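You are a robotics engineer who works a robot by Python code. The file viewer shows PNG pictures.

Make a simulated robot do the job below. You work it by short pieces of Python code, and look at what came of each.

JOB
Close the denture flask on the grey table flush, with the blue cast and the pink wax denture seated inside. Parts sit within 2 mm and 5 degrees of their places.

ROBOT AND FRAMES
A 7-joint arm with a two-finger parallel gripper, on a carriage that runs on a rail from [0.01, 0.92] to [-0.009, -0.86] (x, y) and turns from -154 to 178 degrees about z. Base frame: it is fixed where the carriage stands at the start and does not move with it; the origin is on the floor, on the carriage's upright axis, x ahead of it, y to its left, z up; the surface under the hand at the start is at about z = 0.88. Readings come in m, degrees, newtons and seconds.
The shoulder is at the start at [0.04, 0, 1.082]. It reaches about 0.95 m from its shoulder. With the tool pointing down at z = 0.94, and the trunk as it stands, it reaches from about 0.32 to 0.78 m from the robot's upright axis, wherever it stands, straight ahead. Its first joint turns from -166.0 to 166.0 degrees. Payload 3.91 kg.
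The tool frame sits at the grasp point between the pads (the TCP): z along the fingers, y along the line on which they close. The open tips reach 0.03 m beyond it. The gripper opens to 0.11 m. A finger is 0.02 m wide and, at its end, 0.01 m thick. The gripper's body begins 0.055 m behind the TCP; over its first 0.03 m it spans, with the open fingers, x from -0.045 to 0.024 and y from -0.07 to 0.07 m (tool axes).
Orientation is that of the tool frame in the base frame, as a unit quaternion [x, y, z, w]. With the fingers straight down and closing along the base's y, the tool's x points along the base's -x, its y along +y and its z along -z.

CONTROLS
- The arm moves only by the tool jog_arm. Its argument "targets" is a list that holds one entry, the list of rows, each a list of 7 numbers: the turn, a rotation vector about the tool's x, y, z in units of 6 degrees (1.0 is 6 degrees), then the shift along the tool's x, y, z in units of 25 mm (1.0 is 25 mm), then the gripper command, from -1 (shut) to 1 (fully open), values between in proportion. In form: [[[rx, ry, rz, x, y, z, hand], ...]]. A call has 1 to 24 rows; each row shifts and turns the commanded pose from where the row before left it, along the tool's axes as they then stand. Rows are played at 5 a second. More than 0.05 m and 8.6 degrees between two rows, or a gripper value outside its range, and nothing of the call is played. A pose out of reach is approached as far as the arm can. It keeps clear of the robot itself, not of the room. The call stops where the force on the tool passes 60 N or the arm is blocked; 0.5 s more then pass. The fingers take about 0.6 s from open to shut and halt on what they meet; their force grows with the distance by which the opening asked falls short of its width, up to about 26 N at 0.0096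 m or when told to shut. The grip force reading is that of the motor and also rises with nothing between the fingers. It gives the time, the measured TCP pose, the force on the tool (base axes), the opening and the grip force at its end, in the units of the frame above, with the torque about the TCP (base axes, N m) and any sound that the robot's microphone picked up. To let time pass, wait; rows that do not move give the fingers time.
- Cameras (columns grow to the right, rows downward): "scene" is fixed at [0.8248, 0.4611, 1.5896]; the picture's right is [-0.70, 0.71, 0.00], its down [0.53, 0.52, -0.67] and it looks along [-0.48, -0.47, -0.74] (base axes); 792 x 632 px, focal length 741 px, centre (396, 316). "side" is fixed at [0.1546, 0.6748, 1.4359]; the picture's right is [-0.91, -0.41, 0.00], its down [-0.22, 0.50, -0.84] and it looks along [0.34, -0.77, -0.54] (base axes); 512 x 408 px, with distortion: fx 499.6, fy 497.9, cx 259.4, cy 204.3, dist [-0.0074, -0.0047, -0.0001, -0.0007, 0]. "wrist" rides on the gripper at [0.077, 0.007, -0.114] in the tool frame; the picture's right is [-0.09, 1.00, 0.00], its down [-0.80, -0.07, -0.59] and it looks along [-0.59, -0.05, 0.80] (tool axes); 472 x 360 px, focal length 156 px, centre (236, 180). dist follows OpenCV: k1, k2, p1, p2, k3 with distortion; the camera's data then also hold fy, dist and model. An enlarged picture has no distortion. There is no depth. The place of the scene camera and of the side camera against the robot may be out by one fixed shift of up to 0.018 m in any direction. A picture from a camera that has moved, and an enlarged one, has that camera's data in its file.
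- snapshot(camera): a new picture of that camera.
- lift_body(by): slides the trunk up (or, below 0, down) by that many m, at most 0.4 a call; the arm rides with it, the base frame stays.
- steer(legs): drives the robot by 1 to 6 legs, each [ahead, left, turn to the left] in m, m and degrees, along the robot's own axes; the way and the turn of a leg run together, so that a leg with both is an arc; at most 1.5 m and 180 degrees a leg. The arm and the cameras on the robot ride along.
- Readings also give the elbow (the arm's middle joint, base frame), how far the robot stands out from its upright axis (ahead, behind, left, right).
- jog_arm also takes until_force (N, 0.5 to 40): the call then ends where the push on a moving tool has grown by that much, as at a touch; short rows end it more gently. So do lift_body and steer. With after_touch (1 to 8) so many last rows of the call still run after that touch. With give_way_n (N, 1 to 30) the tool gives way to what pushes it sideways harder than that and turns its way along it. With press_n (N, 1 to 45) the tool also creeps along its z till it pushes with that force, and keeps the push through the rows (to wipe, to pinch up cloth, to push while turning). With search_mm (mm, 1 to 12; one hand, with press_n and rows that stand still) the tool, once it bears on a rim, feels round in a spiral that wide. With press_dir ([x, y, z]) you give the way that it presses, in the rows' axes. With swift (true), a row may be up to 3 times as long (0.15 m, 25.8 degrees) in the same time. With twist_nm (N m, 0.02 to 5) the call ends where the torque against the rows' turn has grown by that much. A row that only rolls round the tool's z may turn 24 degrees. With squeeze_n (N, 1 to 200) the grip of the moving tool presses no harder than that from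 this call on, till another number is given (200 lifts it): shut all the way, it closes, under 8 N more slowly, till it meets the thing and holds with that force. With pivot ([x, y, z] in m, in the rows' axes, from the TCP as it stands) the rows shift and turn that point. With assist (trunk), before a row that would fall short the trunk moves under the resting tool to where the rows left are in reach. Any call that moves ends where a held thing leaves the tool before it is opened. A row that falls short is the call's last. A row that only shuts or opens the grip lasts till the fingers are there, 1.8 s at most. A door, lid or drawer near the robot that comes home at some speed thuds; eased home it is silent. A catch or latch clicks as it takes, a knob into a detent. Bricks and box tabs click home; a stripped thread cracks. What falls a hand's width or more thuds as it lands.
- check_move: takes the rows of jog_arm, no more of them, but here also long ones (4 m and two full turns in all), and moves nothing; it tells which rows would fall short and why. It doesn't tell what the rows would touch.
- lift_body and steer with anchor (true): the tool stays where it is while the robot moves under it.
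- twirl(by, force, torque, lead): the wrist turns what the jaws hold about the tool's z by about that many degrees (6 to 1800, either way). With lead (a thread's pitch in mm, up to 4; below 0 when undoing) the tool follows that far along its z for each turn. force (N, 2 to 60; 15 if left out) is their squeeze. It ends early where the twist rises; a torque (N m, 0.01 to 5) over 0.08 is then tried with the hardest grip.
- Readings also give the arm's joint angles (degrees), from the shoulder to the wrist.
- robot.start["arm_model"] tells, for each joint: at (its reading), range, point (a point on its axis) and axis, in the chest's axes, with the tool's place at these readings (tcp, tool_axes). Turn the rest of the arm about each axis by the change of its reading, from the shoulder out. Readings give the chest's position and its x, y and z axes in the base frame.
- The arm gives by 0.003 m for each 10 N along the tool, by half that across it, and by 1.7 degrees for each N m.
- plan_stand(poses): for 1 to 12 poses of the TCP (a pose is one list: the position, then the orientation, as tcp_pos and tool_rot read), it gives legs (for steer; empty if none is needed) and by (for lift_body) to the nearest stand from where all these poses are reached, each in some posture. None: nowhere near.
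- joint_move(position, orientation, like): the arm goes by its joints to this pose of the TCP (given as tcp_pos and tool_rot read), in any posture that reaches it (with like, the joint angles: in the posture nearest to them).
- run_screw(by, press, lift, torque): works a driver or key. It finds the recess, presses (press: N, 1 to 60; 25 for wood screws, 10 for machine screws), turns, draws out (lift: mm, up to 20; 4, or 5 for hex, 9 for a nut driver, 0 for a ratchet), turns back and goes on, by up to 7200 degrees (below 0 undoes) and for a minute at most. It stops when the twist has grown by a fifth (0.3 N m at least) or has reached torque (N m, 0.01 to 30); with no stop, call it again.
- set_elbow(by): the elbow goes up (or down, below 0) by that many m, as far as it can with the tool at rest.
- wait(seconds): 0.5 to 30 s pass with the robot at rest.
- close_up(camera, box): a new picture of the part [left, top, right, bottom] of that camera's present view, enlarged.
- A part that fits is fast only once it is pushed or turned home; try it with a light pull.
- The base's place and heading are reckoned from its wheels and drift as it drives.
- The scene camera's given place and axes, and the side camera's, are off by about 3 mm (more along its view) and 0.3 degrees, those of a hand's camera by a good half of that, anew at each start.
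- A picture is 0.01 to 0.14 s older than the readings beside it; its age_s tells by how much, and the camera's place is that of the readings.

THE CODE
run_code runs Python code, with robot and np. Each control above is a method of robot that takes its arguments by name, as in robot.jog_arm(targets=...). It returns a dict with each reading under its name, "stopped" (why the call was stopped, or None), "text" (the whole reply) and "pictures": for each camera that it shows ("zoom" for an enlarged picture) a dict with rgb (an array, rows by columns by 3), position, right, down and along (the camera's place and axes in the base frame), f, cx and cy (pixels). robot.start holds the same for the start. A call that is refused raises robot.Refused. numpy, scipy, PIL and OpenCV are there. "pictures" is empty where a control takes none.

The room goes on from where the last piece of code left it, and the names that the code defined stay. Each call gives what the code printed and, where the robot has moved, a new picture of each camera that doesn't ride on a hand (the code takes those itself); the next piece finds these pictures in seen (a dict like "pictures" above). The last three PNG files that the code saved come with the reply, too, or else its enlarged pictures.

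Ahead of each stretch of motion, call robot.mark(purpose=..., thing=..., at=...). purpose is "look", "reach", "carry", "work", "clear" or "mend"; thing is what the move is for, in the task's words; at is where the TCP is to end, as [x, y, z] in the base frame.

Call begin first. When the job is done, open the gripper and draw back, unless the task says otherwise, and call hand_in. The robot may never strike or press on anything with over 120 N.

Request:
begin()

```text
The code runs in /workdir/runs/start0.
t: 0.0
tcp_pos: [0.4074, -0.2157, 1.1395]
tool_rot: [0.0, 1.0, 0.0, 0.0]
ft_force: [0.1, -0.3, -0.1]
torque: [0.01, -0.01, 0.0]
grip_width: 0.11
grip_force: 0.1
joint angles: [28.3, 6.6, -2.4, 107.2, 0.3, 66.2, -30.8]
elbow: [0.1124, -0.0405, 1.4545]
trunk travel left (down, up): [-0.527, 0.063]
robot x, y, heading: [-0.0057, 0.0029, -0.4]
stands out: [0.461, 0.209, 1.131, 1.072]
chest position: [0.0, -0.0006, 1.082]
chest axes: [[1.0, 0.0, 0.0], [0.0, 1.0, 0.0], [0.0, 0.0, 1.0]]
at 0 s; pictures: scene, side
```

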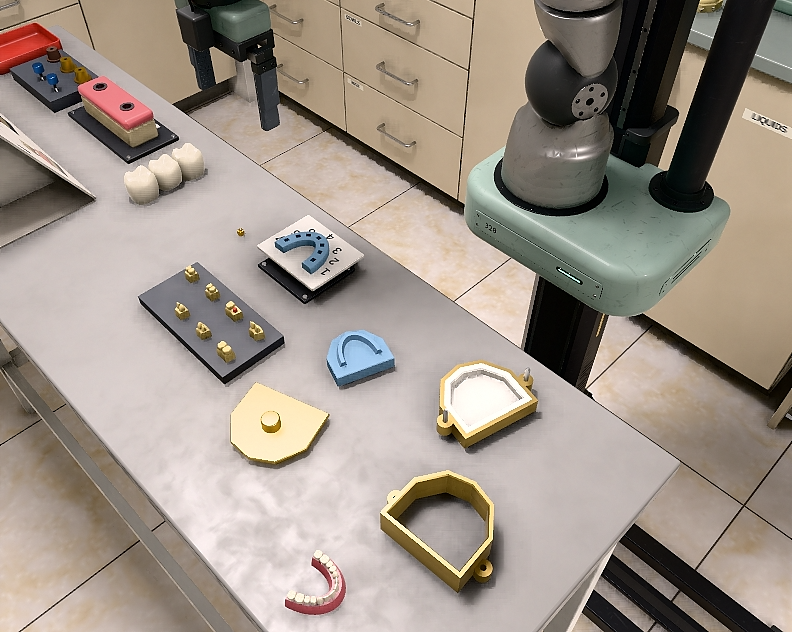

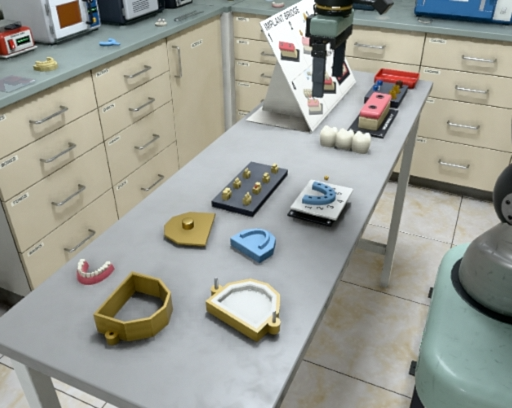

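```python
import pickle, os
from PIL import Image
print(robot.start.keys())
print(robot.start['arm_model'])
for k,p in robot.start['pictures'].items():
    print(k,{a:b for a,b in p.items() if a!='rgb'})
Z={}
def zoom(name,cam,box):
    r=robot.close_up(camera=cam,box=box)
    p=r['pictures']['zoom']; Z[name]=p
    Image.fromarray(p['rgb']).save(name+'.png')
    print(name,p['rgb'].shape,{a:b for a,b in p.items() if a!='rgb'})
    return p
zoom('sc_base','scene',[422,345,554,455])
zoom('sc_ring','scene',[365,460,525,600])
zoom('sc_cast','scene',[300,305,432,410])
```

```text
dict_keys(['stopped', 'text', 't', 'tcp_pos', 'tool_rot', 'ft_force', 'torque', 'grip_width', 'grip_force', 'joint angles', 'elbow', 'trunk travel left (down, up)', 'robot x, y, heading', 'stands out', 'chest position', 'chest axes', 'pictures', 'arm_model'])
{'at': [28.31, 6.57, -2.37, 107.25, 0.3, 66.19, -30.78], 'range': [[-164.0, 164.0], [-84.0, 118.0], [-147.0, 147.0], [2.0, 147.0], [-164.0, 164.0], [-115.0, 115.0], [-172.0, 172.0]], 'point': [[0.04, 0.0, -0.16], [0.04, 0.0, 0.0], [0.0515, -0.0062, 0.1133], [0.1106, -0.0398, 0.3732], [0.2143, -0.1013, 0.3613], [0.4067, -0.2159, 0.2625], [0.4067, -0.2159, 0.1925]], 'axis': [[0.0, 0.0, -1.0], [0.4742, 0.8804, 0.0], [0.1007, -0.0542, 0.9934], [0.5099, 0.8602, -0.0047], [0.7861, -0.4682, -0.4037], [0.5117, 0.8592, 0.0], [0.0, 0.0, -1.0]], 'slides': [False, False, False, False, False, False, False], 'tcp': [0.4067, -0.216, 0.0575], 'tool_axes': [[-1.0, 0.0, 0.0], [0.0, 1.0, 0.0], [0.0, 0.0, -1.0]]}
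scene {'position': array([0.8248, 0.4611, 1.5896]), 'right': array([-0.6999,  0.7143,  0.    ]), 'down': array([ 0.5307,  0.52  , -0.6694]), 'along': array([-0.4781, -0.4685, -0.7429]), 'f': 740.8, 'cx': 396.0, 'cy': 316.0, 'age_s': 0.065}
wrist {'position': array([ 0.3304, -0.2091,  1.2536]), 'right': array([ 8.760e-02,  9.961e-01, -9.000e-04]), 'down': array([ 0.8   , -0.0699,  0.5959]), 'along': array([ 0.5935, -0.053 , -0.8031]), 'f': 156.5, 'cx': 236.0, 'cy': 180.0, 'age_s': 0.024}
side {'position': array([0.1546, 0.6748, 1.4359]), 'right': array([-0.9129, -0.4082,  0.    ]), 'down': array([-0.2221,  0.4967, -0.839 ]), 'along': array([ 0.3425, -0.7659, -0.5441]), 'f': 499.6, 'cx': 259.4, 'cy': 204.3, 'fy': 497.9, 'dist': array([-0.0074, -0.0047, -0.0001, -0.0007,  0.    ]), 'model': 'radial', 'age_s': 0.099}
sc_base (632, 792, 3) {'position': array([0.8248, 0.4611, 1.5896]), 'right': array([-0.6999,  0.7143,  0.    ]), 'down': array([ 0.5307,  0.52  , -0.6694]), 'along': array([-0.4781, -0.4685, -0.7429]), 'f': 4256.1, 'cx': -132.6, 'cy': -166.6, 'age_s': 0.065}
sc_ring (632, 792, 3) {'position': array([0.8248, 0.4611, 1.5896]), 'right': array([-0.6999,  0.7143,  0.    ]), 'down': array([ 0.5307,  0.52  , -0.6694]), 'along': array([-0.4781, -0.4685, -0.7429]), 'f': 3344.0, 'cx': 174.8, 'cy': -650.1, 'age_s': 0.065}
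sc_cast (632, 792, 3) {'position': array([0.8248, 0.4611, 1.5896]), 'right': array([-0.6999,  0.7143,  0.    ]), 'down': array([ 0.5307,  0.52  , -0.6694]), 'along': array([-0.4781, -0.4685, -0.7429]), 'f': 4444.6, 'cx': 576.0, 'cy': 67.0, 'age_s': 0.065}
at 0 s; pictures: sc_base.png, sc_ring.png, sc_cast.png
```

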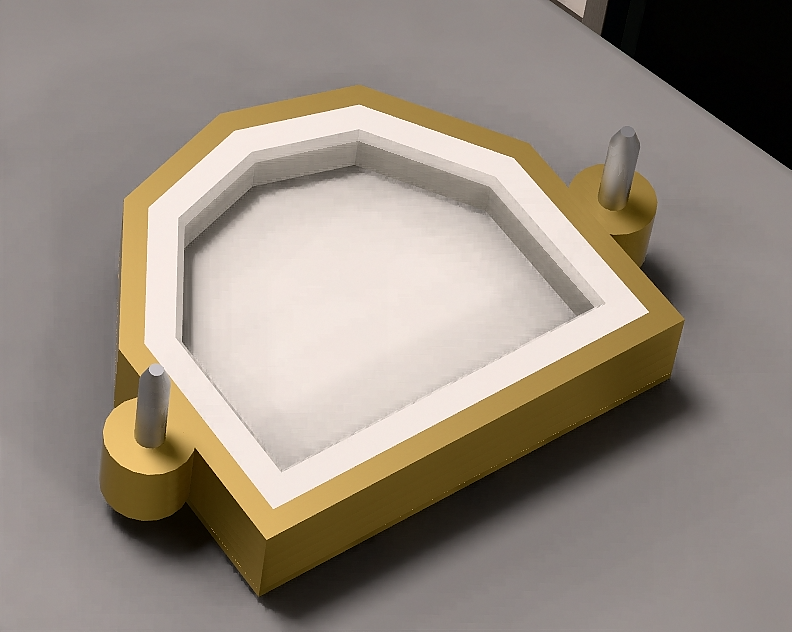

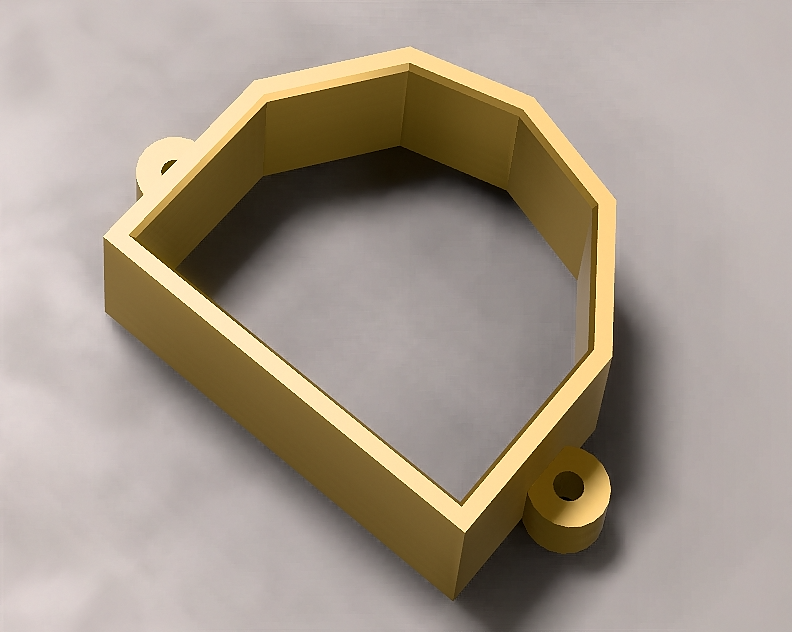

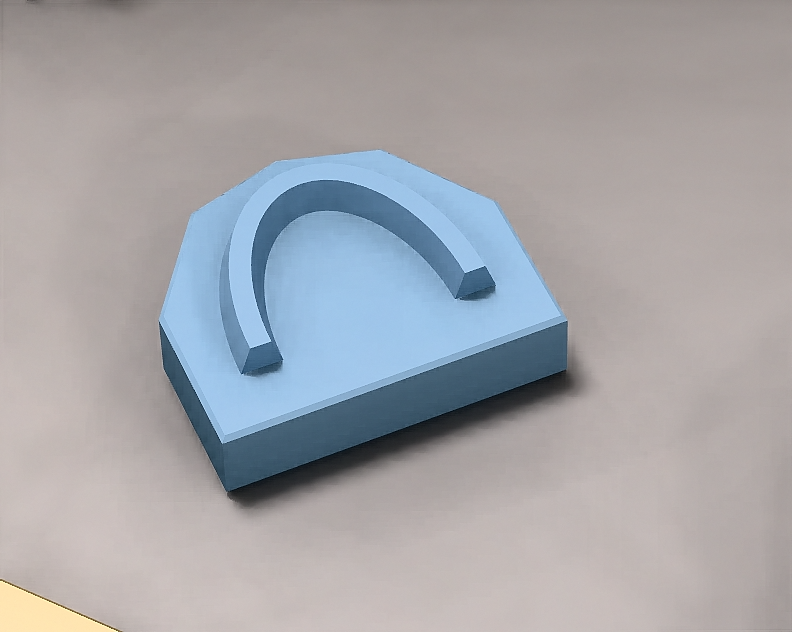

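```python
zoom('sc_lid','scene',[213,370,345,475])
zoom('sc_dent','scene',[250,526,382,631])
Image.fromarray(robot.start['pictures']['wrist']['rgb']).resize((944,720)).save('w0.png')
```

```text
sc_lid (632, 792, 3) {'position': array([0.8248, 0.4611, 1.5896]), 'right': array([-0.6999,  0.7143,  0.    ]), 'down': array([ 0.5307,  0.52  , -0.6694]), 'along': array([-0.4781, -0.4685, -0.7429]), 'f': 4444.6, 'cx': 1098.0, 'cy': -323.0, 'age_s': 0.065}
sc_dent (632, 792, 3) {'position': array([0.8248, 0.4611, 1.5896]), 'right': array([-0.6999,  0.7143,  0.    ]), 'down': array([ 0.5307,  0.52  , -0.6694]), 'along': array([-0.4781, -0.4685, -0.7429]), 'f': 4444.6, 'cx': 876.0, 'cy': -1259.0, 'age_s': 0.065}
at 0 s; pictures: sc_lid.png, sc_dent.png, w0.png
```

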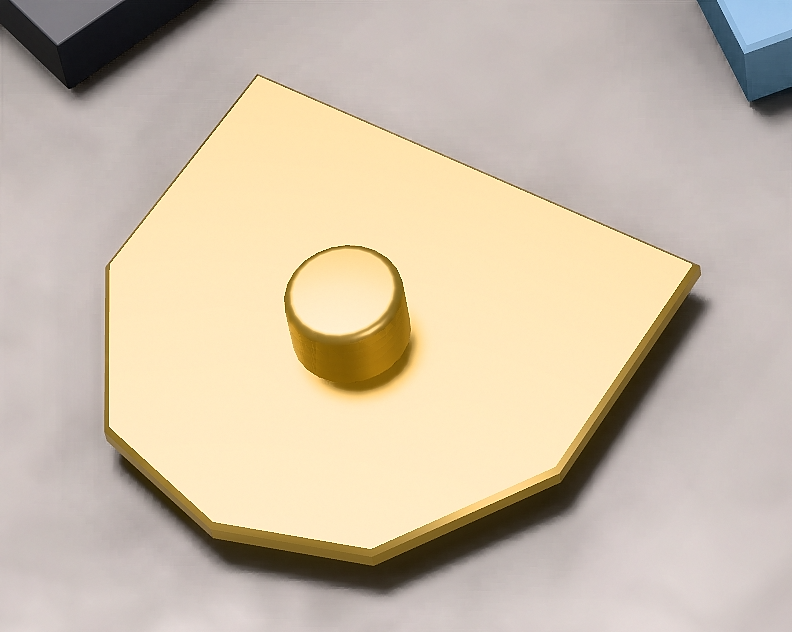

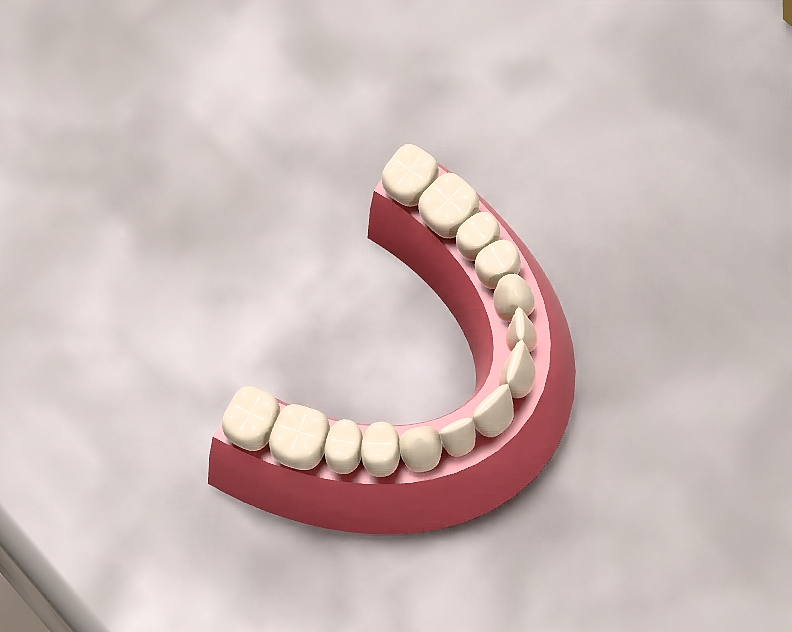

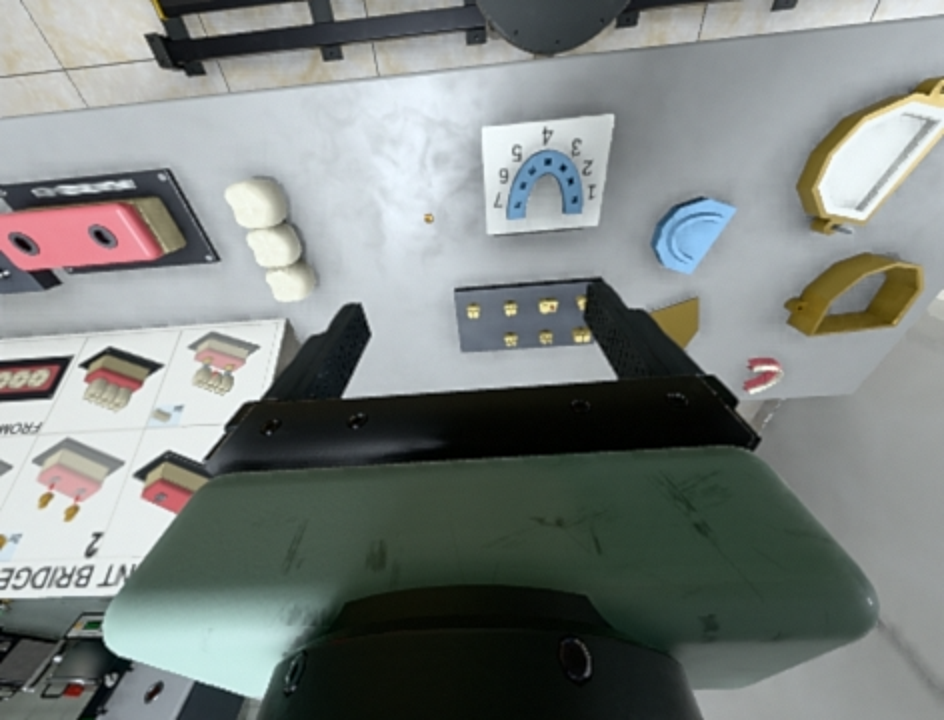

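```python
zoom('sd_base','side',[198,270,292,345])
zoom('sd_ring','side',[85,268,185,348])
zoom('sd_cast','side',[210,212,296,280])
```

```text
sd_base (410, 512, 3) {'position': array([0.1546, 0.6748, 1.4359]), 'right': array([-0.9129, -0.4082,  0.    ]), 'down': array([-0.2221,  0.4967, -0.839 ]), 'along': array([ 0.3425, -0.7659, -0.5441]), 'f': 2715.4, 'cx': 333.9, 'cy': -358.6, 'age_s': 0.099}
sd_ring (410, 512, 3) {'position': array([0.1546, 0.6748, 1.4359]), 'right': array([-0.9129, -0.4082,  0.    ]), 'down': array([-0.2221,  0.4967, -0.839 ]), 'along': array([ 0.3425, -0.7659, -0.5441]), 'f': 2544.4, 'cx': 889.7, 'cy': -325.6, 'age_s': 0.099}
sd_cast (410, 512, 3) {'position': array([0.1546, 0.6748, 1.4359]), 'right': array([-0.9129, -0.4082,  0.    ]), 'down': array([-0.2221,  0.4967, -0.839 ]), 'along': array([ 0.3425, -0.7659, -0.5441]), 'f': 2974.9, 'cx': 293.9, 'cy': -44.7, 'age_s': 0.099}
at 0 s; pictures: sd_base.png, sd_ring.png, sd_cast.png
```

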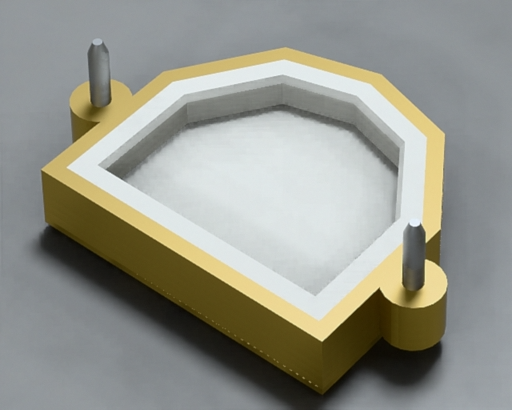

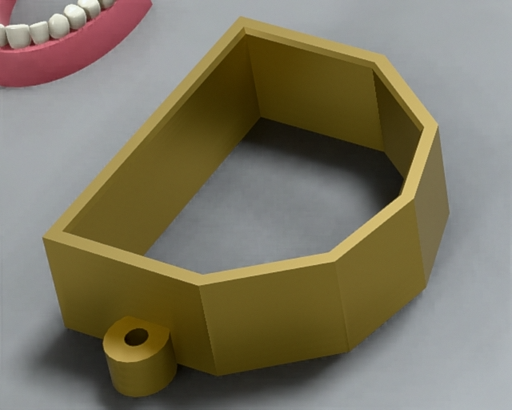

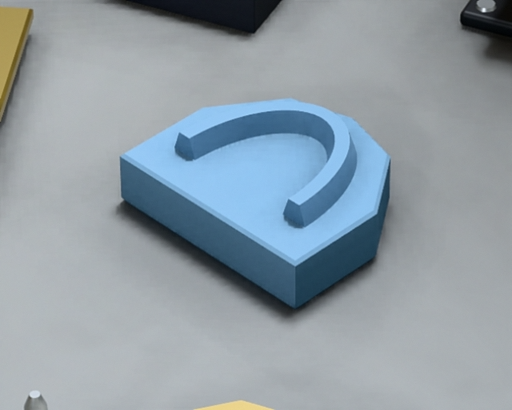

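```python
zoom('sd_lid','side',[147,196,233,264])
zoom('sd_dent','side',[52,237,138,305])
zoom('sd_grip','side',[265,0,395,104])
```

```text
sd_lid (410, 512, 3) {'position': array([0.1546, 0.6748, 1.4359]), 'right': array([-0.9129, -0.4082,  0.    ]), 'down': array([-0.2221,  0.4967, -0.839 ]), 'along': array([ 0.3425, -0.7659, -0.5441]), 'f': 2974.9, 'cx': 669.1, 'cy': 51.2, 'age_s': 0.099}
sd_dent (410, 512, 3) {'position': array([0.1546, 0.6748, 1.4359]), 'right': array([-0.9129, -0.4082,  0.    ]), 'down': array([-0.2221,  0.4967, -0.839 ]), 'along': array([ 0.3425, -0.7659, -0.5441]), 'f': 2966.4, 'cx': 1232.6, 'cy': -193.2, 'age_s': 0.099}
sd_grip (410, 512, 3) {'position': array([0.1546, 0.6748, 1.4359]), 'right': array([-0.9129, -0.4082,  0.    ]), 'down': array([-0.2221,  0.4967, -0.839 ]), 'along': array([ 0.3425, -0.7659, -0.5441]), 'f': 1953.0, 'cx': -21.0, 'cy': 803.1, 'age_s': 0.099}
at 0 s; pictures: sd_lid.png, sd_dent.png, sd_grip.png
```

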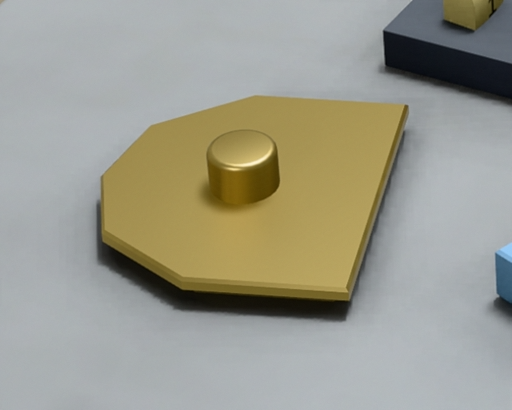

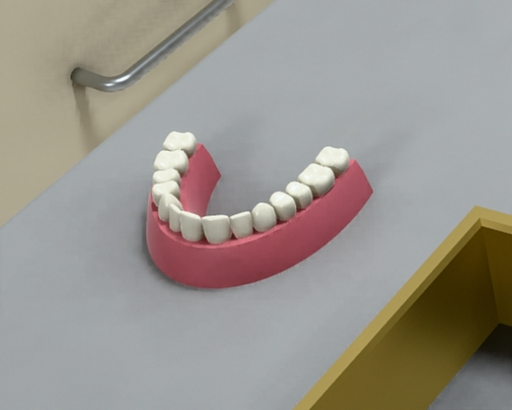

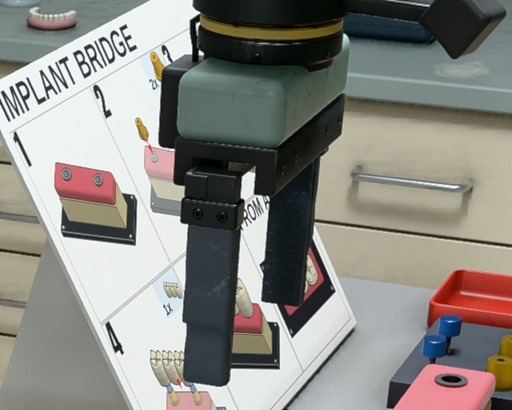

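```python
np.set_printoptions(precision=4,suppress=True,linewidth=160)
def ray(p,uv):
    d=p['along']+p['right']*(uv[0]-p['cx'])/p['f']+p['down']*(uv[1]-p['cy'])/p.get('fy',p['f'])
    return np.array(p['position']),d/np.linalg.norm(d)
def proj(p,X):
    X=np.asarray(X,float); d=X-p['position']
    z=d@p['along']
    return np.stack([p['cx']+p['f']*(d@p['right'])/z,p['cy']+p.get('fy',p['f'])*(d@p['down'])/z],-1)
def tri(obs):
    A=np.zeros((3,3));b=np.zeros(3);R=[]
    for p,uv in obs:
        o,d=ray(p,uv);M=np.eye(3)-np.outer(d,d);A+=M;b+=M@o;R.append((o,M))
    X=np.linalg.solve(A,b)
    return X,[M@(X-o) for o,M in R]
def onz(p,uv,z):
    o,d=ray(p,uv);return o+d*(z-o[2])/d[2]
pairs={
'base':[((267,540),(41,170)),((684,321),(322,341)),((529,144),(440,230)),((360,85),(444,134)),((221,113),(383,74)),((124,199),(286,47)),((118,348),(165,71)),((259,597),(45,222)),((670,378),(322,394)),((155,370),(97,41)),((628,132),(416,222)),
  ((274,508),(67,168)),((648,312),(319,320)),((360,104),(428,137)),((234,130),(375,84)),((148,208),(286,60)),((281,471),(99,165)),((606,303),(316,296))],
'ring':[((104,237),(241,16)),((465,532),(43,238)),((612,357),(200,286)),((616,201),(334,262)),((536,97),(414,198)),((409,46),(438,124)),((255,80),(383,56)),((454,600),(67,327))],
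'cast':[((223,443),(120,156)),((567,321),(296,266)),((228,491),(122,199)),((566,371),(295,309)),((159,320),(204,107)),((250,347),(180,132)),((272,342),(190,138)),((464,271),(289,199)),((486,265),(299,205)),((241,374),(175,152)),((495,286),(303,227))],
'lid':[((258,75),(405,104)),((692,265),(346,290)),((557,469),(187,278)),((372,549),(104,231)),((215,522),(104,176)),((109,427),(152,125)),((109,265),(255,96)),((343,290),(242,148))],
'dent':[((368,237),(373,192)),((373,191),(356,160)),((213,437),(201,144))]}
T={}
for k,v in pairs.items():
    print(k);T[k]=[]
    for a,b in v:
        X,r=tri([(Z['sc_'+k],a),(Z['sd_'+k],b)]);T[k].append(X)
        print(a,b,X,np.round(r[0]*1000,1))
```

```text
base
(267, 540) (41, 170) [0.4557 0.2047 0.9007] [-0.9 -1.8  1.1]
(684, 321) (322, 341) [0.3589 0.2299 0.9002] [-1.  -2.1  1.4]
(529, 144) (440, 230) [0.3458 0.1806 0.9005] [-0.9 -1.8  1.4]
(360, 85) (444, 134) [0.3586 0.1463 0.9012] [-0.9 -1.8  1.4]
(221, 113) (383, 74) [0.3842 0.1304 0.9011] [-0.9 -1.8  1.5]
(124, 199) (286, 47) [0.4148 0.1312 0.9012] [-0.9 -1.8  1.4]
(118, 348) (165, 71) [0.4427 0.1547 0.9009] [-0.9 -1.9  1.3]
(259, 597) (45, 222) [0.4559 0.2046 0.8805] [-0.9 -1.9  1.1]
(670, 378) (322, 394) [0.3589 0.2299 0.8804] [-1.  -2.1  1.3]
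(155, 370) (97, 41) [0.4539 0.1731 0.9232] [-0.9 -1.8  1.3]
(628, 132) (416, 222) [0.3448 0.2015 0.9226] [-1.  -2.   1.5]
(274, 508) (67, 168) [0.4495 0.201  0.9008] [-0.8 -1.8  1.1]
(648, 312) (319, 320) [0.3624 0.2237 0.9005] [-1.  -2.   1.3]
(360, 104) (428, 137) [0.3623 0.1493 0.9011] [-1.  -1.9  1.5]
(234, 130) (375, 84) [0.385  0.1347 0.9003] [-1.  -2.   1.6]
(148, 208) (286, 60) [0.4127 0.1358 0.9006] [-0.9 -1.8  1.4]
(281, 471) (99, 165) [0.442  0.1963 0.9006] [-0.9 -1.9  1.2]
(606, 303) (316, 296) [0.3666 0.2164 0.9006] [-1.  -2.   1.3]
ring
(104, 237) (241, 16) [0.5872 0.2055 0.915 ] [-0.8 -1.9  1. ]
(465, 532) (43, 238) [0.5816 0.3055 0.9142] [-0.8 -1.9  0.7]
(612, 357) (200, 286) [0.5304 0.3025 0.9139] [-0.9 -2.1  0.9]
(616, 201) (334, 262) [0.5016 0.2801 0.9143] [-0.8 -1.9  0.9]
(536, 97) (414, 198) [0.4945 0.2508 0.915 ] [-0.9 -2.   1. ]
(409, 46) (438, 124) [0.5049 0.2217 0.9149] [-0.8 -1.8  1. ]
(255, 80) (383, 56) [0.5362 0.203  0.9153] [-0.7 -1.5  0.9]
(454, 600) (67, 327) [0.5815 0.3052 0.8781] [-0.8 -2.1  0.7]
cast
(223, 443) (120, 156) [0.4963 0.042  0.8969] [-0.8 -1.5  1.2]
(567, 321) (296, 266) [0.4269 0.0679 0.8963] [-0.9 -1.7  1.4]
(228, 491) (122, 199) [0.4962 0.0419 0.8808] [-0.7 -1.4  1.1]
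(566, 371) (295, 309) [0.4273 0.0679 0.8803] [-0.9 -1.6  1.4]
(159, 320) (204, 107) [0.4841 0.0096 0.8969] [-0.9 -1.7  1.6]
(250, 347) (180, 132) [0.4803 0.0331 0.9048] [-0.7 -1.4  1.2]
(272, 342) (190, 138) [0.4763 0.035  0.9048] [-0.8 -1.6  1.4]
(464, 271) (289, 199) [0.4372 0.0493 0.9045] [-0.7 -1.4  1.2]
(486, 265) (299, 205) [0.4332 0.0515 0.9049] [-0.8 -1.5  1.3]
(241, 374) (175, 152) [0.4824 0.0322 0.8965] [-0.6 -1.1  1. ]
(495, 286) (303, 227) [0.4316 0.0523 0.8978] [-0.8 -1.5  1.4]
lid
(258, 75) (405, 104) [ 0.5639 -0.026   0.8904] [-0.7 -1.3  1.1]
(692, 265) (346, 290) [0.5338 0.0673 0.8888] [-0.7 -1.3  1. ]
(557, 469) (187, 278) [0.5808 0.0822 0.8884] [-0.9 -1.9  1.3]
(372, 549) (104, 231) [0.616  0.0724 0.8896] [-0.6 -1.3  0.9]
(215, 522) (104, 176) [0.6323 0.0476 0.8895] [-0.7 -1.3  1. ]
(109, 427) (152, 125) [0.6335 0.0177 0.8899] [-0.7 -1.4  1.1]
(109, 265) (255, 96) [ 0.6117 -0.0109  0.8898] [-0.6 -1.2  1. ]
(343, 290) (242, 148) [0.5888 0.0336 0.9036] [-0.7 -1.3  1.1]
dent
(368, 237) (373, 192) [0.6581 0.1749 0.8674] [-2.4 -5.4  2.6]
(373, 191) (356, 160) [0.6569 0.1778 0.8837] [-1.7 -3.8  1.9]
(213, 437) (201, 144) [0.7019 0.1907 0.8844] [-1.6 -3.8  1.7]
at 0 s; pictures: none, as the robot has not moved
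```

```python
zoom('w0_cast','wrist',[308,87,387,147])
zoom('w0_base','wrist',[365,36,472,120])
zoom('w0_dent','wrist',[345,155,424,215])
```

```text
w0_cast (360, 472, 3) {'position': array([ 0.3304, -0.2091,  1.2536]), 'right': array([ 0.0876,  0.9961, -0.0009]), 'down': array([ 0.8   , -0.0699,  0.5959]), 'along': array([ 0.5935, -0.053 , -0.8031]), 'f': 934.8, 'cx': -430.2, 'cy': 556.4, 'age_s': 0.024}
w0_base (360, 472, 3) {'position': array([ 0.3304, -0.2091,  1.2536]), 'right': array([ 0.0876,  0.9961, -0.0009]), 'down': array([ 0.8   , -0.0699,  0.5959]), 'along': array([ 0.5935, -0.053 , -0.8031]), 'f': 670.6, 'cx': -539.4, 'cy': 617.1, 'age_s': 0.024}
w0_dent (360, 472, 3) {'position': array([ 0.3304, -0.2091,  1.2536]), 'right': array([ 0.0876,  0.9961, -0.0009]), 'down': array([ 0.8   , -0.0699,  0.5959]), 'along': array([ 0.5935, -0.053 , -0.8031]), 'f': 934.8, 'cx': -651.2, 'cy': 150.1, 'age_s': 0.024}
at 0 s; pictures: w0_cast.png, w0_base.png, w0_dent.png
```

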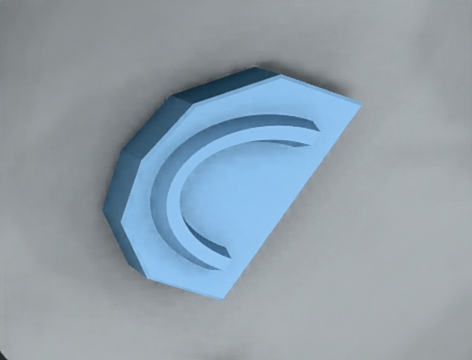

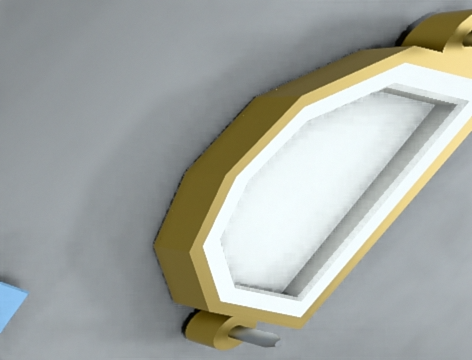

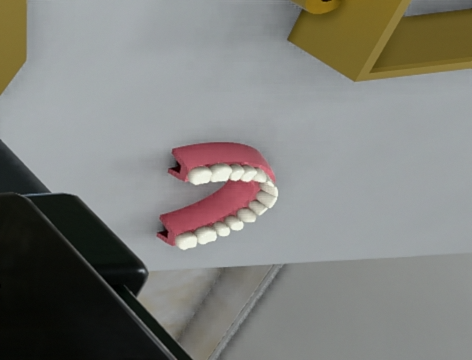

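```python
zoom('sc_grip','scene',[150,0,320,136])
zoom('w0_ring','wrist',[388,115,467,175])
zoom('w0_plate','wrist',[230,50,320,122])
```

```text
sc_grip (632, 792, 3) {'position': array([0.8248, 0.4611, 1.5896]), 'right': array([-0.6999,  0.7143,  0.    ]), 'down': array([ 0.5307,  0.52  , -0.6694]), 'along': array([-0.4781, -0.4685, -0.7429]), 'f': 3442.4, 'cx': 1144.2, 'cy': 1468.5, 'age_s': 0.065}
w0_ring (360, 472, 3) {'position': array([ 0.3304, -0.2091,  1.2536]), 'right': array([ 0.0876,  0.9961, -0.0009]), 'down': array([ 0.8   , -0.0699,  0.5959]), 'along': array([ 0.5935, -0.053 , -0.8031]), 'f': 934.8, 'cx': -908.2, 'cy': 389.1, 'age_s': 0.024}
w0_plate (360, 472, 3) {'position': array([ 0.3304, -0.2091,  1.2536]), 'right': array([ 0.0876,  0.9961, -0.0009]), 'down': array([ 0.8   , -0.0699,  0.5959]), 'along': array([ 0.5935, -0.053 , -0.8031]), 'f': 782.3, 'cx': 41.0, 'cy': 650.0, 'age_s': 0.024}
at 0 s; pictures: sc_grip.png, w0_ring.png, w0_plate.png
```

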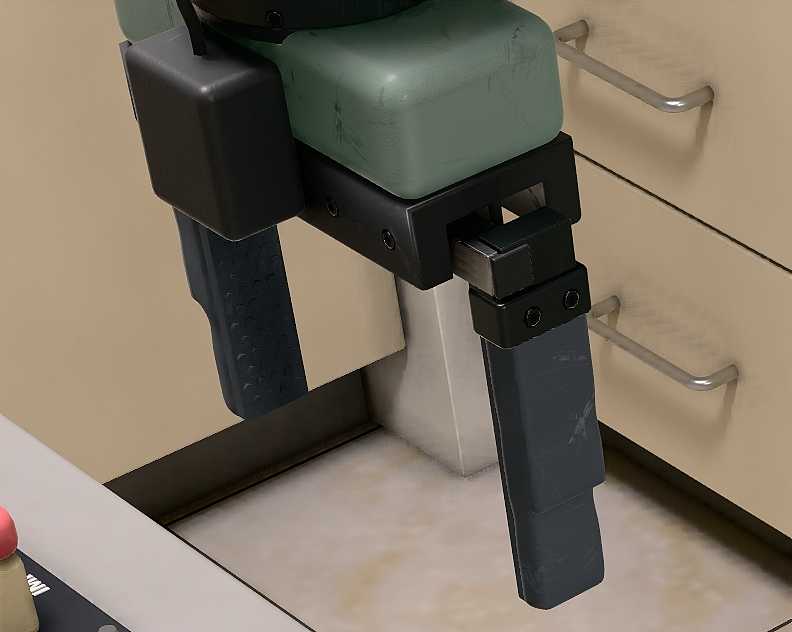

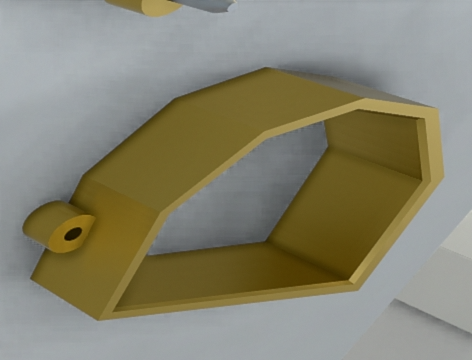

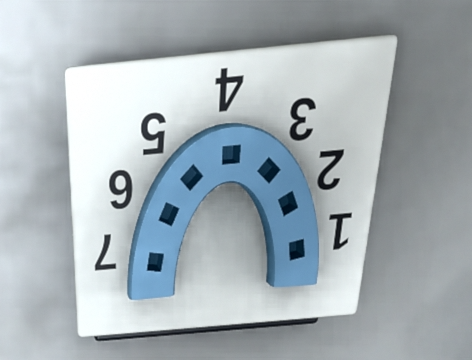

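```python
import cv2
from scipy.spatial.transform import Rotation as Rot
from scipy.optimize import least_squares
def fingers(pos,q,w):
    R=Rot.from_quat(q).as_matrix();segs=[]
    for s in(-1,1):
        c=[(-.01,s*w/2),(.01,s*w/2),(.01,s*(w/2+.01)),(-.01,s*(w/2+.01))]
        for i in range(4):
            a=c[i];b=c[(i+1)%4]
            segs.append((pos+R@[*a,.03],pos+R@[*b,.03]))
            segs.append((pos+R@[*a,.03],pos+R@[*a,0]))
    return segs
def draw(p,segs,name=None,sc=1,col=(255,0,0),im=None,gam=1):
    if im is None:
        im=cv2.resize(p['rgb'],None,fx=sc,fy=sc,interpolation=cv2.INTER_CUBIC).copy()
        if gam!=1: im=(255*(im/255.)**gam).astype(np.uint8)
    for a,b in segs:
        u=(proj(p,a)*sc-.5)*16;v=(proj(p,b)*sc-.5)*16
        cv2.line(im,tuple(int(x) for x in u),tuple(int(x) for x in v),col,1,cv2.LINE_AA,4)
    if name: Image.fromarray(im).save(name)
    return im
P0=np.array(robot.start['tcp_pos']);Q0=robot.start['tool_rot']
zoom('w0_fl','wrist',[125,140,204,200])
zoom('w0_fr','wrist',[280,130,359,190])
F=fingers(P0,Q0,.11)
draw(Z['sc_grip'],F,'a.png',gam=.6);draw(Z['sd_grip'],F,'b.png',2,gam=.6)
Image.fromarray(np.hstack([draw(Z['w0_fl'],F,sc=1.5,gam=.5),draw(Z['w0_fr'],F,sc=1.5,gam=.5)])).save('c.png')
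```

```text
w0_fl (360, 472, 3) {'position': array([ 0.3304, -0.2091,  1.2536]), 'right': array([ 0.0876,  0.9961, -0.0009]), 'down': array([ 0.8   , -0.0699,  0.5959]), 'along': array([ 0.5935, -0.053 , -0.8031]), 'f': 934.8, 'cx': 663.2, 'cy': 239.7, 'age_s': 0.024}
w0_fr (360, 472, 3) {'position': array([ 0.3304, -0.2091,  1.2536]), 'right': array([ 0.0876,  0.9961, -0.0009]), 'down': array([ 0.8   , -0.0699,  0.5959]), 'along': array([ 0.5935, -0.053 , -0.8031]), 'f': 934.8, 'cx': -262.9, 'cy': 299.5, 'age_s': 0.024}
at 0 s; pictures: a.png, b.png, c.png
```

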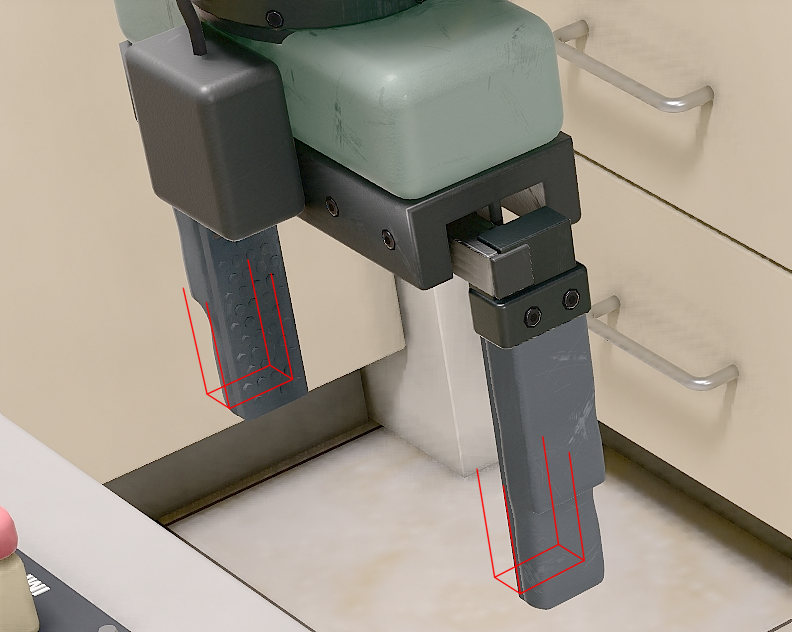

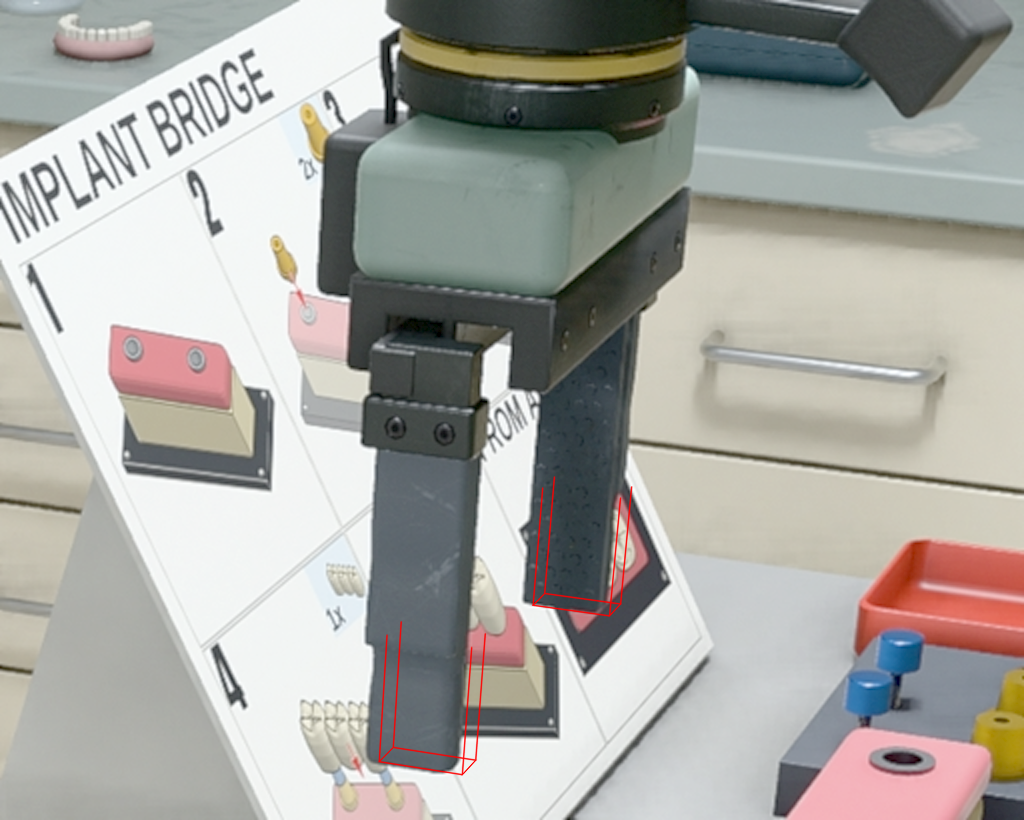

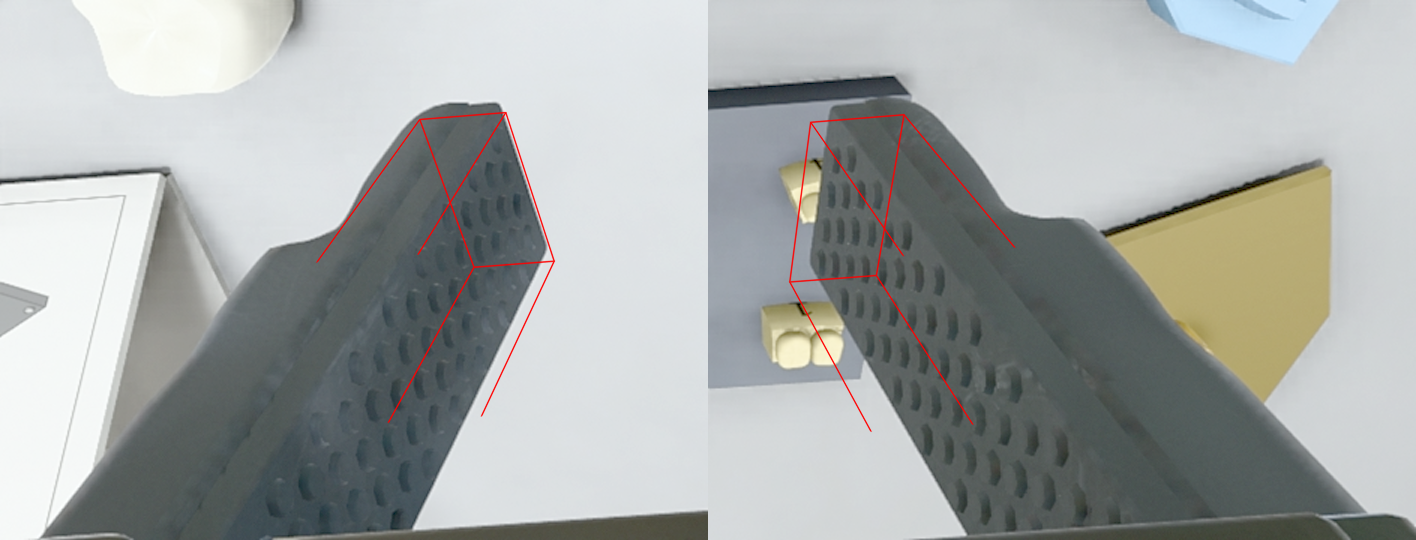

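```python
TOOL={k:(P0,Rot.from_quat(Q0).as_matrix()) for k in Z}
def poly(g,off):
    W,L1,L2,W2,L3=[g[k] for k in('W','L1','L2','W2','L3')]
    V=np.array([(0,W),(L1,W),(L2,W2),(L3,0),(L2,-W2),(L1,-W),(0,-W)])
    E=np.roll(V,-1,0)-V;E/=np.linalg.norm(E,axis=1)[:,None]
    N=np.c_[-E[:,1],E[:,0]];Np=np.roll(N,1,0)
    return V+off*(N+Np)/(1+(N*Np).sum(1))[:,None]
def l2w(g,part,L):
    L=np.asarray(L,float);a=np.radians(g[part+'_a']);c,s=np.cos(a),np.sin(a)
    return np.stack([g[part+'_x']+c*L[...,0]-s*L[...,1],g[part+'_y']+s*L[...,0]+c*L[...,1],g['zt']+g.get(part+'_z',0)+L[...,2]],-1)/1000
def cam(g,name):
    p=dict(Z[name]);k={'sc':'sc','sd':'sd'}.get(name[:2],'wr')
    t=np.array([g[k+'_t'+a] for a in 'xyz'])/1000;r=np.radians([g[k+'_r'+a] for a in 'xyz'])
    B=np.c_[p['right'],p['down'],p['along']]
    B2=B@Rot.from_rotvec(r).as_matrix()
    p['position']=p['position']+B@t
    if k!='wr': p['position']=p['position']+np.array([g['s'+a] for a in 'xyz'])/1000
    p['right'],p['down'],p['along']=B2.T
    return p
G=dict(W=37,L1=34.5,L2=57,W2=21,L3=63.5,zt=878,sx=0,sy=0,sz=0,
 base_x=404,base_y=205,base_a=-104.7,cast_x=461.6,cast_y=55,cast_a=-110.5,ring_x=571.4,ring_y=254.8,ring_a=183.2,lid_x=560,lid_y=24,lid_a=17.9,
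 oo=13,oi=8,op=2,hb=22,hb0=2,hc=18,hc0=2,hr=36,hl=11,ol=12,pu=17,pv=56.4,hp=44,fw=10,fl=30,fo=0)
for k in('sc','sd','wr'):
    for a in 'xyz': G[k+'_t'+a]=0;G[k+'_r'+a]=0
PRI={'sx':(0,8),'sy':(0,8),'sz':(0,8),'fw':(10,.5),'fl':(30,.5),'fo':(0,.5)}
for k,s in(('sc',1),('sd',1),('wr',.55)):
    for a in 'xyz': PRI[k+'_t'+a]=(0,s*(2.0 if a!='z' else 4));PRI[k+'_r'+a]=(0,s*.22)
OBS=[]
def val(g,x): return g[x] if isinstance(x,str) else x
def V(part,i,off,h): return lambda g:l2w(g,part,[*poly(g,val(g,off))[i],val(g,h)])
def addv(pic,part,off,h,d,s=1.):
    for i,uv in d.items(): OBS.append((pic,V(part,i,off,h),np.array(uv,float)+.5,s,f'{part}{i},{off},{h}'))
def addp(pic,fn,uv,s=1.,lab=''): OBS.append((pic,fn,np.array(uv,float)+.5,s,lab))
addv('sc_base','base','oo','hb',{0:(267,540),6:(684,321),5:(529,144),4:(360,85),3:(221,113),2:(124,199),1:(118,348)})
addv('sd_base','base','oo','hb',{0:(41,170),6:(322,341),5:(440,230),4:(444,134),3:(383,74),2:(286,47),1:(165,71)})
addv('sc_base','base','oo','hb0',{0:(259,597),6:(670,378)});addv('sd_base','base','oo','hb0',{0:(45,222),6:(322,394)})
addv('sc_base','base','oi','hb',{0:(274,508),6:(648,312),4:(360,104),3:(234,130),2:(148,208),5:(514,158)})
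addv('sd_base','base','oi','hb',{0:(67,168),6:(319,320),4:(428,137),3:(375,84),2:(286,60)})
addv('sc_base','base','op','hb',{0:(281,471),6:(606,303)});addv('sd_base','base','op','hb',{0:(99,165),6:(316,296)})
addv('w0_base','base','oo','hb',{0:(302,328),1:(207,311),2:(189,250),3:(226,175),4:(302,96),5:(408,46)})
addv('w0_base','base','oo','hb0',{1:(173,302),2:(154,245),3:(185,174),4:(254,97)},1.5)
pinA=lambda g:l2w(g,'base',[g['pu'],g['pv'],g['hp']]);pinB=lambda g:l2w(g,'base',[g['pu'],-g['pv'],g['hp']])
addp('sc_base',pinA,(155,370));addp('sd_base',pinA,(97,41));addp('sc_base',pinB,(628,132));addp('sd_base',pinB,(416,222))
addv('sc_ring','ring','oo','hr',{0:(104,237),6:(465,532),5:(612,357),4:(616,201),3:(536,97),2:(409,46),1:(255,80)})
addv('sd_ring','ring','oo','hr',{0:(241,16),6:(43,238),5:(200,286),4:(334,262),3:(414,198),2:(438,124),1:(383,56)})
addv('sc_ring','ring','oo',0,{6:(454,600),0:(105,311)});addv('sd_ring','ring','oo',0,{6:(67,327),5:(218,376),4:(348,351),3:(426,287),2:(450,211)})
addv('w0_ring','ring','oo','hr',{0:(102,320),1:(162,212),2:(264,131),3:(364,98),4:(438,108),5:(443,176),6:(357,290)})
addv('w0_ring','ring','oo',0,{0:(30,278),1:(82,177),2:(176,98),3:(268,67)})
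addv('sc_cast','cast',0,'hc',{0:(223,443),6:(567,321),1:(159,320)});addv('sd_cast','cast',0,'hc',{0:(120,156),6:(296,266),5:(377,215),4:(391,158)})
addv('sc_cast','cast',0,'hc0',{0:(228,491),6:(566,371),1:(164,368)});addv('sd_cast','cast',0,'hc0',{0:(122,199),6:(295,309),5:(375,257)})
addv('w0_cast','cast',0,'hc',{6:(362,104),0:(223,299),1:(147,278),2:(121,221),3:(141,160),4:(192,103),5:(280,74)})
addv('w0_cast','cast',0,'hc0',{2:(103,211),3:(121,152),4:(171,96),5:(257,67)})
addv('sc_lid','lid','ol','hl',{6:(258,75),0:(692,265),1:(557,469),2:(372,549),3:(215,522),4:(109,427),5:(109,265)})
addv('sd_lid','lid','ol','hl',{6:(405,104),0:(346,290),1:(187,278),2:(104,231),3:(104,176),4:(152,125),5:(255,96)},1.5)
def fing(pic,sx,sy,w,out=0):
    return lambda g:TOOL[pic][0]+TOOL[pic][1]@np.array([sx*g['fw'],sy*(w/2+g['fo']+out),g['fl']])/1000
addp('w0_fl',fing('w0_fl',1,-1,110),(500/1.5,101/1.5),2,'f');addp('w0_fl',fing('w0_fl',-1,-1,110),(548/1.5,250/1.5),2,'f')
addp('w0_fr',fing('w0_fr',1,1,110),(123/1.5,103/1.5),2,'f');addp('w0_fr',fing('w0_fr',-1,1,110),(101/1.5,264/1.5),2,'f')
addp('sc_grip',fing('sc_grip',1,-1,110),(309,392),3,'f');addp('sc_grip',fing('sc_grip',-1,-1,110),(247,421),3,'f')
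addp('sd_grip',fing('sd_grip',-1,-1,110),(262,300),2,'f');addp('sd_grip',fing('sd_grip',1,-1,110),(300,306),2,'f')
def solve(G,verbose=True,free=None,obs=None):
    obs=OBS if obs is None else obs
    keys=list(G) if free is None else free
    def res(x):
        g=dict(G);g.update(zip(keys,x));C={};r=[]
        for pic,fn,uv,s,_ in obs:
            if pic not in C:C[pic]=cam(g,pic)
            r+=list((proj(C[pic],fn(g))-uv)/s)
        for k,(m,s) in PRI.items(): r.append((g[k]-m)/s)
        return np.array(r)
    o=least_squares(res,[G[k] for k in keys],loss='soft_l1',f_scale=2)
    sd=np.sqrt(np.diag(np.linalg.pinv(o.jac.T@o.jac)))
    g=dict(G);g.update(zip(keys,o.x))
    if verbose:
        print('rms',np.sqrt(np.mean(o.fun**2)))
        print('; '.join(f'{k}={v:.2f}±{s:.2f}' for k,v,s in zip(keys,o.x,sd)))
        for i,ob in enumerate(obs):
            e=o.fun[2*i:2*i+2]
            if np.hypot(*e)>2.2: print(ob[0],ob[4],e)
    return g
G=solve(G)
```

```text
rms 0.8925293350878812
W=36.87±0.18; L1=33.92±0.19; L2=56.80±0.30; W2=21.01±0.12; L3=62.88±0.34; zt=880.33±1.50; sx=-1.29±2.21; sy=-10.66±3.68; sz=0.34±2.37; base_x=400.98±0.81; base_y=196.56±2.05; base_a=-104.52±0.10; cast_x=459.05±0.68; cast_y=47.42±1.32; cast_a=-110.56±0.14; ring_x=567.77±1.23; ring_y=247.42±2.31; ring_a=183.47±0.11; lid_x=557.56±0.97; lid_y=17.53±1.20; lid_a=18.10±0.13; oo=13.06±0.09; oi=8.10±0.10; op=1.97±0.11; hb=21.41±0.26; hb0=1.31±0.28; hc=16.12±0.32; hc0=0.59±0.33; hr=35.62±0.25; hl=9.34±0.41; ol=12.17±0.12; pu=17.98±0.21; pv=56.20±0.29; hp=43.36±0.39; fw=9.87±0.17; fl=30.08±0.49; fo=0.78±0.37; sc_tx=-0.53±1.88; sc_rx=0.04±0.08; sc_ty=-0.58±1.62; sc_ry=0.16±0.09; sc_tz=2.40±2.98; sc_rz=-0.46±0.08; sd_tx=-0.28±1.78; sd_rx=-0.23±0.08; sd_ty=0.11±1.71; sd_ry=-0.09±0.11; sd_tz=-1.16±2.92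; sd_rz=0.03±0.08; wr_tx=-0.96±0.31; wr_rx=0.09±0.09; wr_ty=1.55±0.41; wr_ry=0.03±0.09; wr_tz=1.92±1.05; wr_rz=0.16±0.09
sd_base base3,oi,hb [-3.9669 -0.168 ]
w0_base base0,oo,hb [-2.6272  0.885 ]
w0_base base5,oo,hb [4.8374 0.3723]
w0_ring ring0,oo,hr [-3.7188  0.3679]
w0_ring ring1,oo,0 [ 1.6883 -2.3231]
w0_cast cast5,0,hc0 [-2.991  0.077]
sd_lid lid1,ol,hl [-2.3974 -0.0983]
at 0 s; pictures: none, as the robot has not moved
```

```python
def w2l(g,part,X):
    X=np.asarray(X)*1000;a=np.radians(g[part+'_a']);c,s=np.cos(a),np.sin(a)
    dx=X[...,0]-g[part+'_x'];dy=X[...,1]-g[part+'_y']
    return np.stack([c*dx+s*dy,-s*dx+c*dy,X[...,2]-g['zt']-g.get(part+'_z',0)],-1)
def t2(part,*obs):
    X,r=tri([(cam(G,n),np.array(uv)+.5) for n,uv in obs]);return np.round(w2l(G,part,X) if part else X*1000,2),round(float(max(np.linalg.norm(x) for x in r))*1000,2)
def oz(part,n,uv,h):
    X=onz(cam(G,n),np.array(uv)+.5,(G['zt']+h)/1000);return np.round(w2l(G,part,X) if part else X*1000,2)
print('pocket',t2('base',('sc_base',(357,142)),('sd_base',(400,150))),t2('base',('sc_base',(253,162)),('sd_base',(358,104))),t2('base',('sc_base',(253,186)),('sd_base',(357,125))),t2('base',('sc_base',(186,222)),('sd_base',(283,84))),t2('base',('sc_base',(187,246)),('sd_base',(283,105))))
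for a,b in pairs['cast'][5:]: print('ridge',t2('cast',('sc_cast',a),('sd_cast',b)))
print('cast top',t2('cast',('sc_cast',(225,434)),('sd_cast',(126,153))),t2('cast',('sc_cast',(560,316)),('sd_cast',(296,260))))
for uv in [(231,280),(232,230),(255,192),(290,170),(330,164),(380,174),(430,205),(465,238),(252,250),(270,203),(320,180),(380,192),(430,230)]: print(oz('cast','sc_cast',uv,24))
print('knob',t2('lid',('sc_lid',(343,290)),('sd_lid',(242,148))))
print('lug',t2('ring',('sc_ring',(568,486)),('sd_ring',(136,336))),t2('ring',('sc_ring',(175,173)),('w0_ring',(73,234))))
print(oz('ring','sc_ring',(553,486),12),oz('ring','sc_ring',(584,486),12))
print(oz('base','sc_base',(135,437),22),oz('base','sc_base',(165,437),22),oz('base','sc_base',(148,370),43.4),oz('base','sc_base',(163,370),43.4))
im=Z['w0_dent']['rgb'][125:265,140:300];Image.fromarray(im).resize((960,840),Image.BICUBIC).save('a.png')
Image.fromarray(Z['sd_dent']['rgb'][110:310,130:390]).resize((1040,800),Image.BICUBIC).save('b.png')
```

```text
pocket (array([ 57.54, -21.24,  18.68]), 0.19) (array([64.71, -0.27, 18.36]), 0.17) (array([64.03, -0.49, 10.86]), 0.14) (array([57.32, 21.  , 19.85]), 0.47) (array([56.69, 20.62, 12.32]), 0.43)
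ridge (array([13.74, 25.22, 24.46]), 0.09)
ridge (array([13.42, 20.76, 24.48]), 0.16)
ridge (array([ 13.93, -20.72,  24.3 ]), 0.26)
ridge (array([ 13.37, -25.23,  24.74]), 0.12)
ridge (array([13.85, 27.38, 16.22]), 0.54)
ridge (array([ 13.13, -27.01,  17.68]), 0.01)
cast top (array([ 1.19, 35.91, 17.51]), 0.08) (array([  1.21, -35.84,  17.21]), 0.09)
[31.5  22.16 24.  ]
[43.45 17.16 24.  ]
[50.83  9.21 24.  ]
[53.34  0.54 24.  ]
[51.47 -7.47 24.  ]
[ 44.81 -15.67  24.  ]
[ 33.06 -21.61  24.  ]
[ 22.22 -24.53  24.  ]
[36.96 15.46 24.  ]
[46.88  7.55 24.  ]
[48.35 -3.97 24.  ]
[ 40.39 -13.78  24.  ]
[ 27.03 -18.99  24.  ]
knob (array([29.89, -0.09, 23.33]), 0.02)
lug (array([ 17.61, -55.87,  14.04]), 0.01) (array([17.75, 56.04, 13.55]), 0.03)
[ 16.31 -53.09  12.  ] [ 20.72 -58.09  12.  ]
[18.65 58.91 22.  ] [15.71 53.93 22.  ] [18.57 57.41 43.4 ] [17.13 54.97 43.4 ]
at 0 s; pictures: a.png, b.png
```

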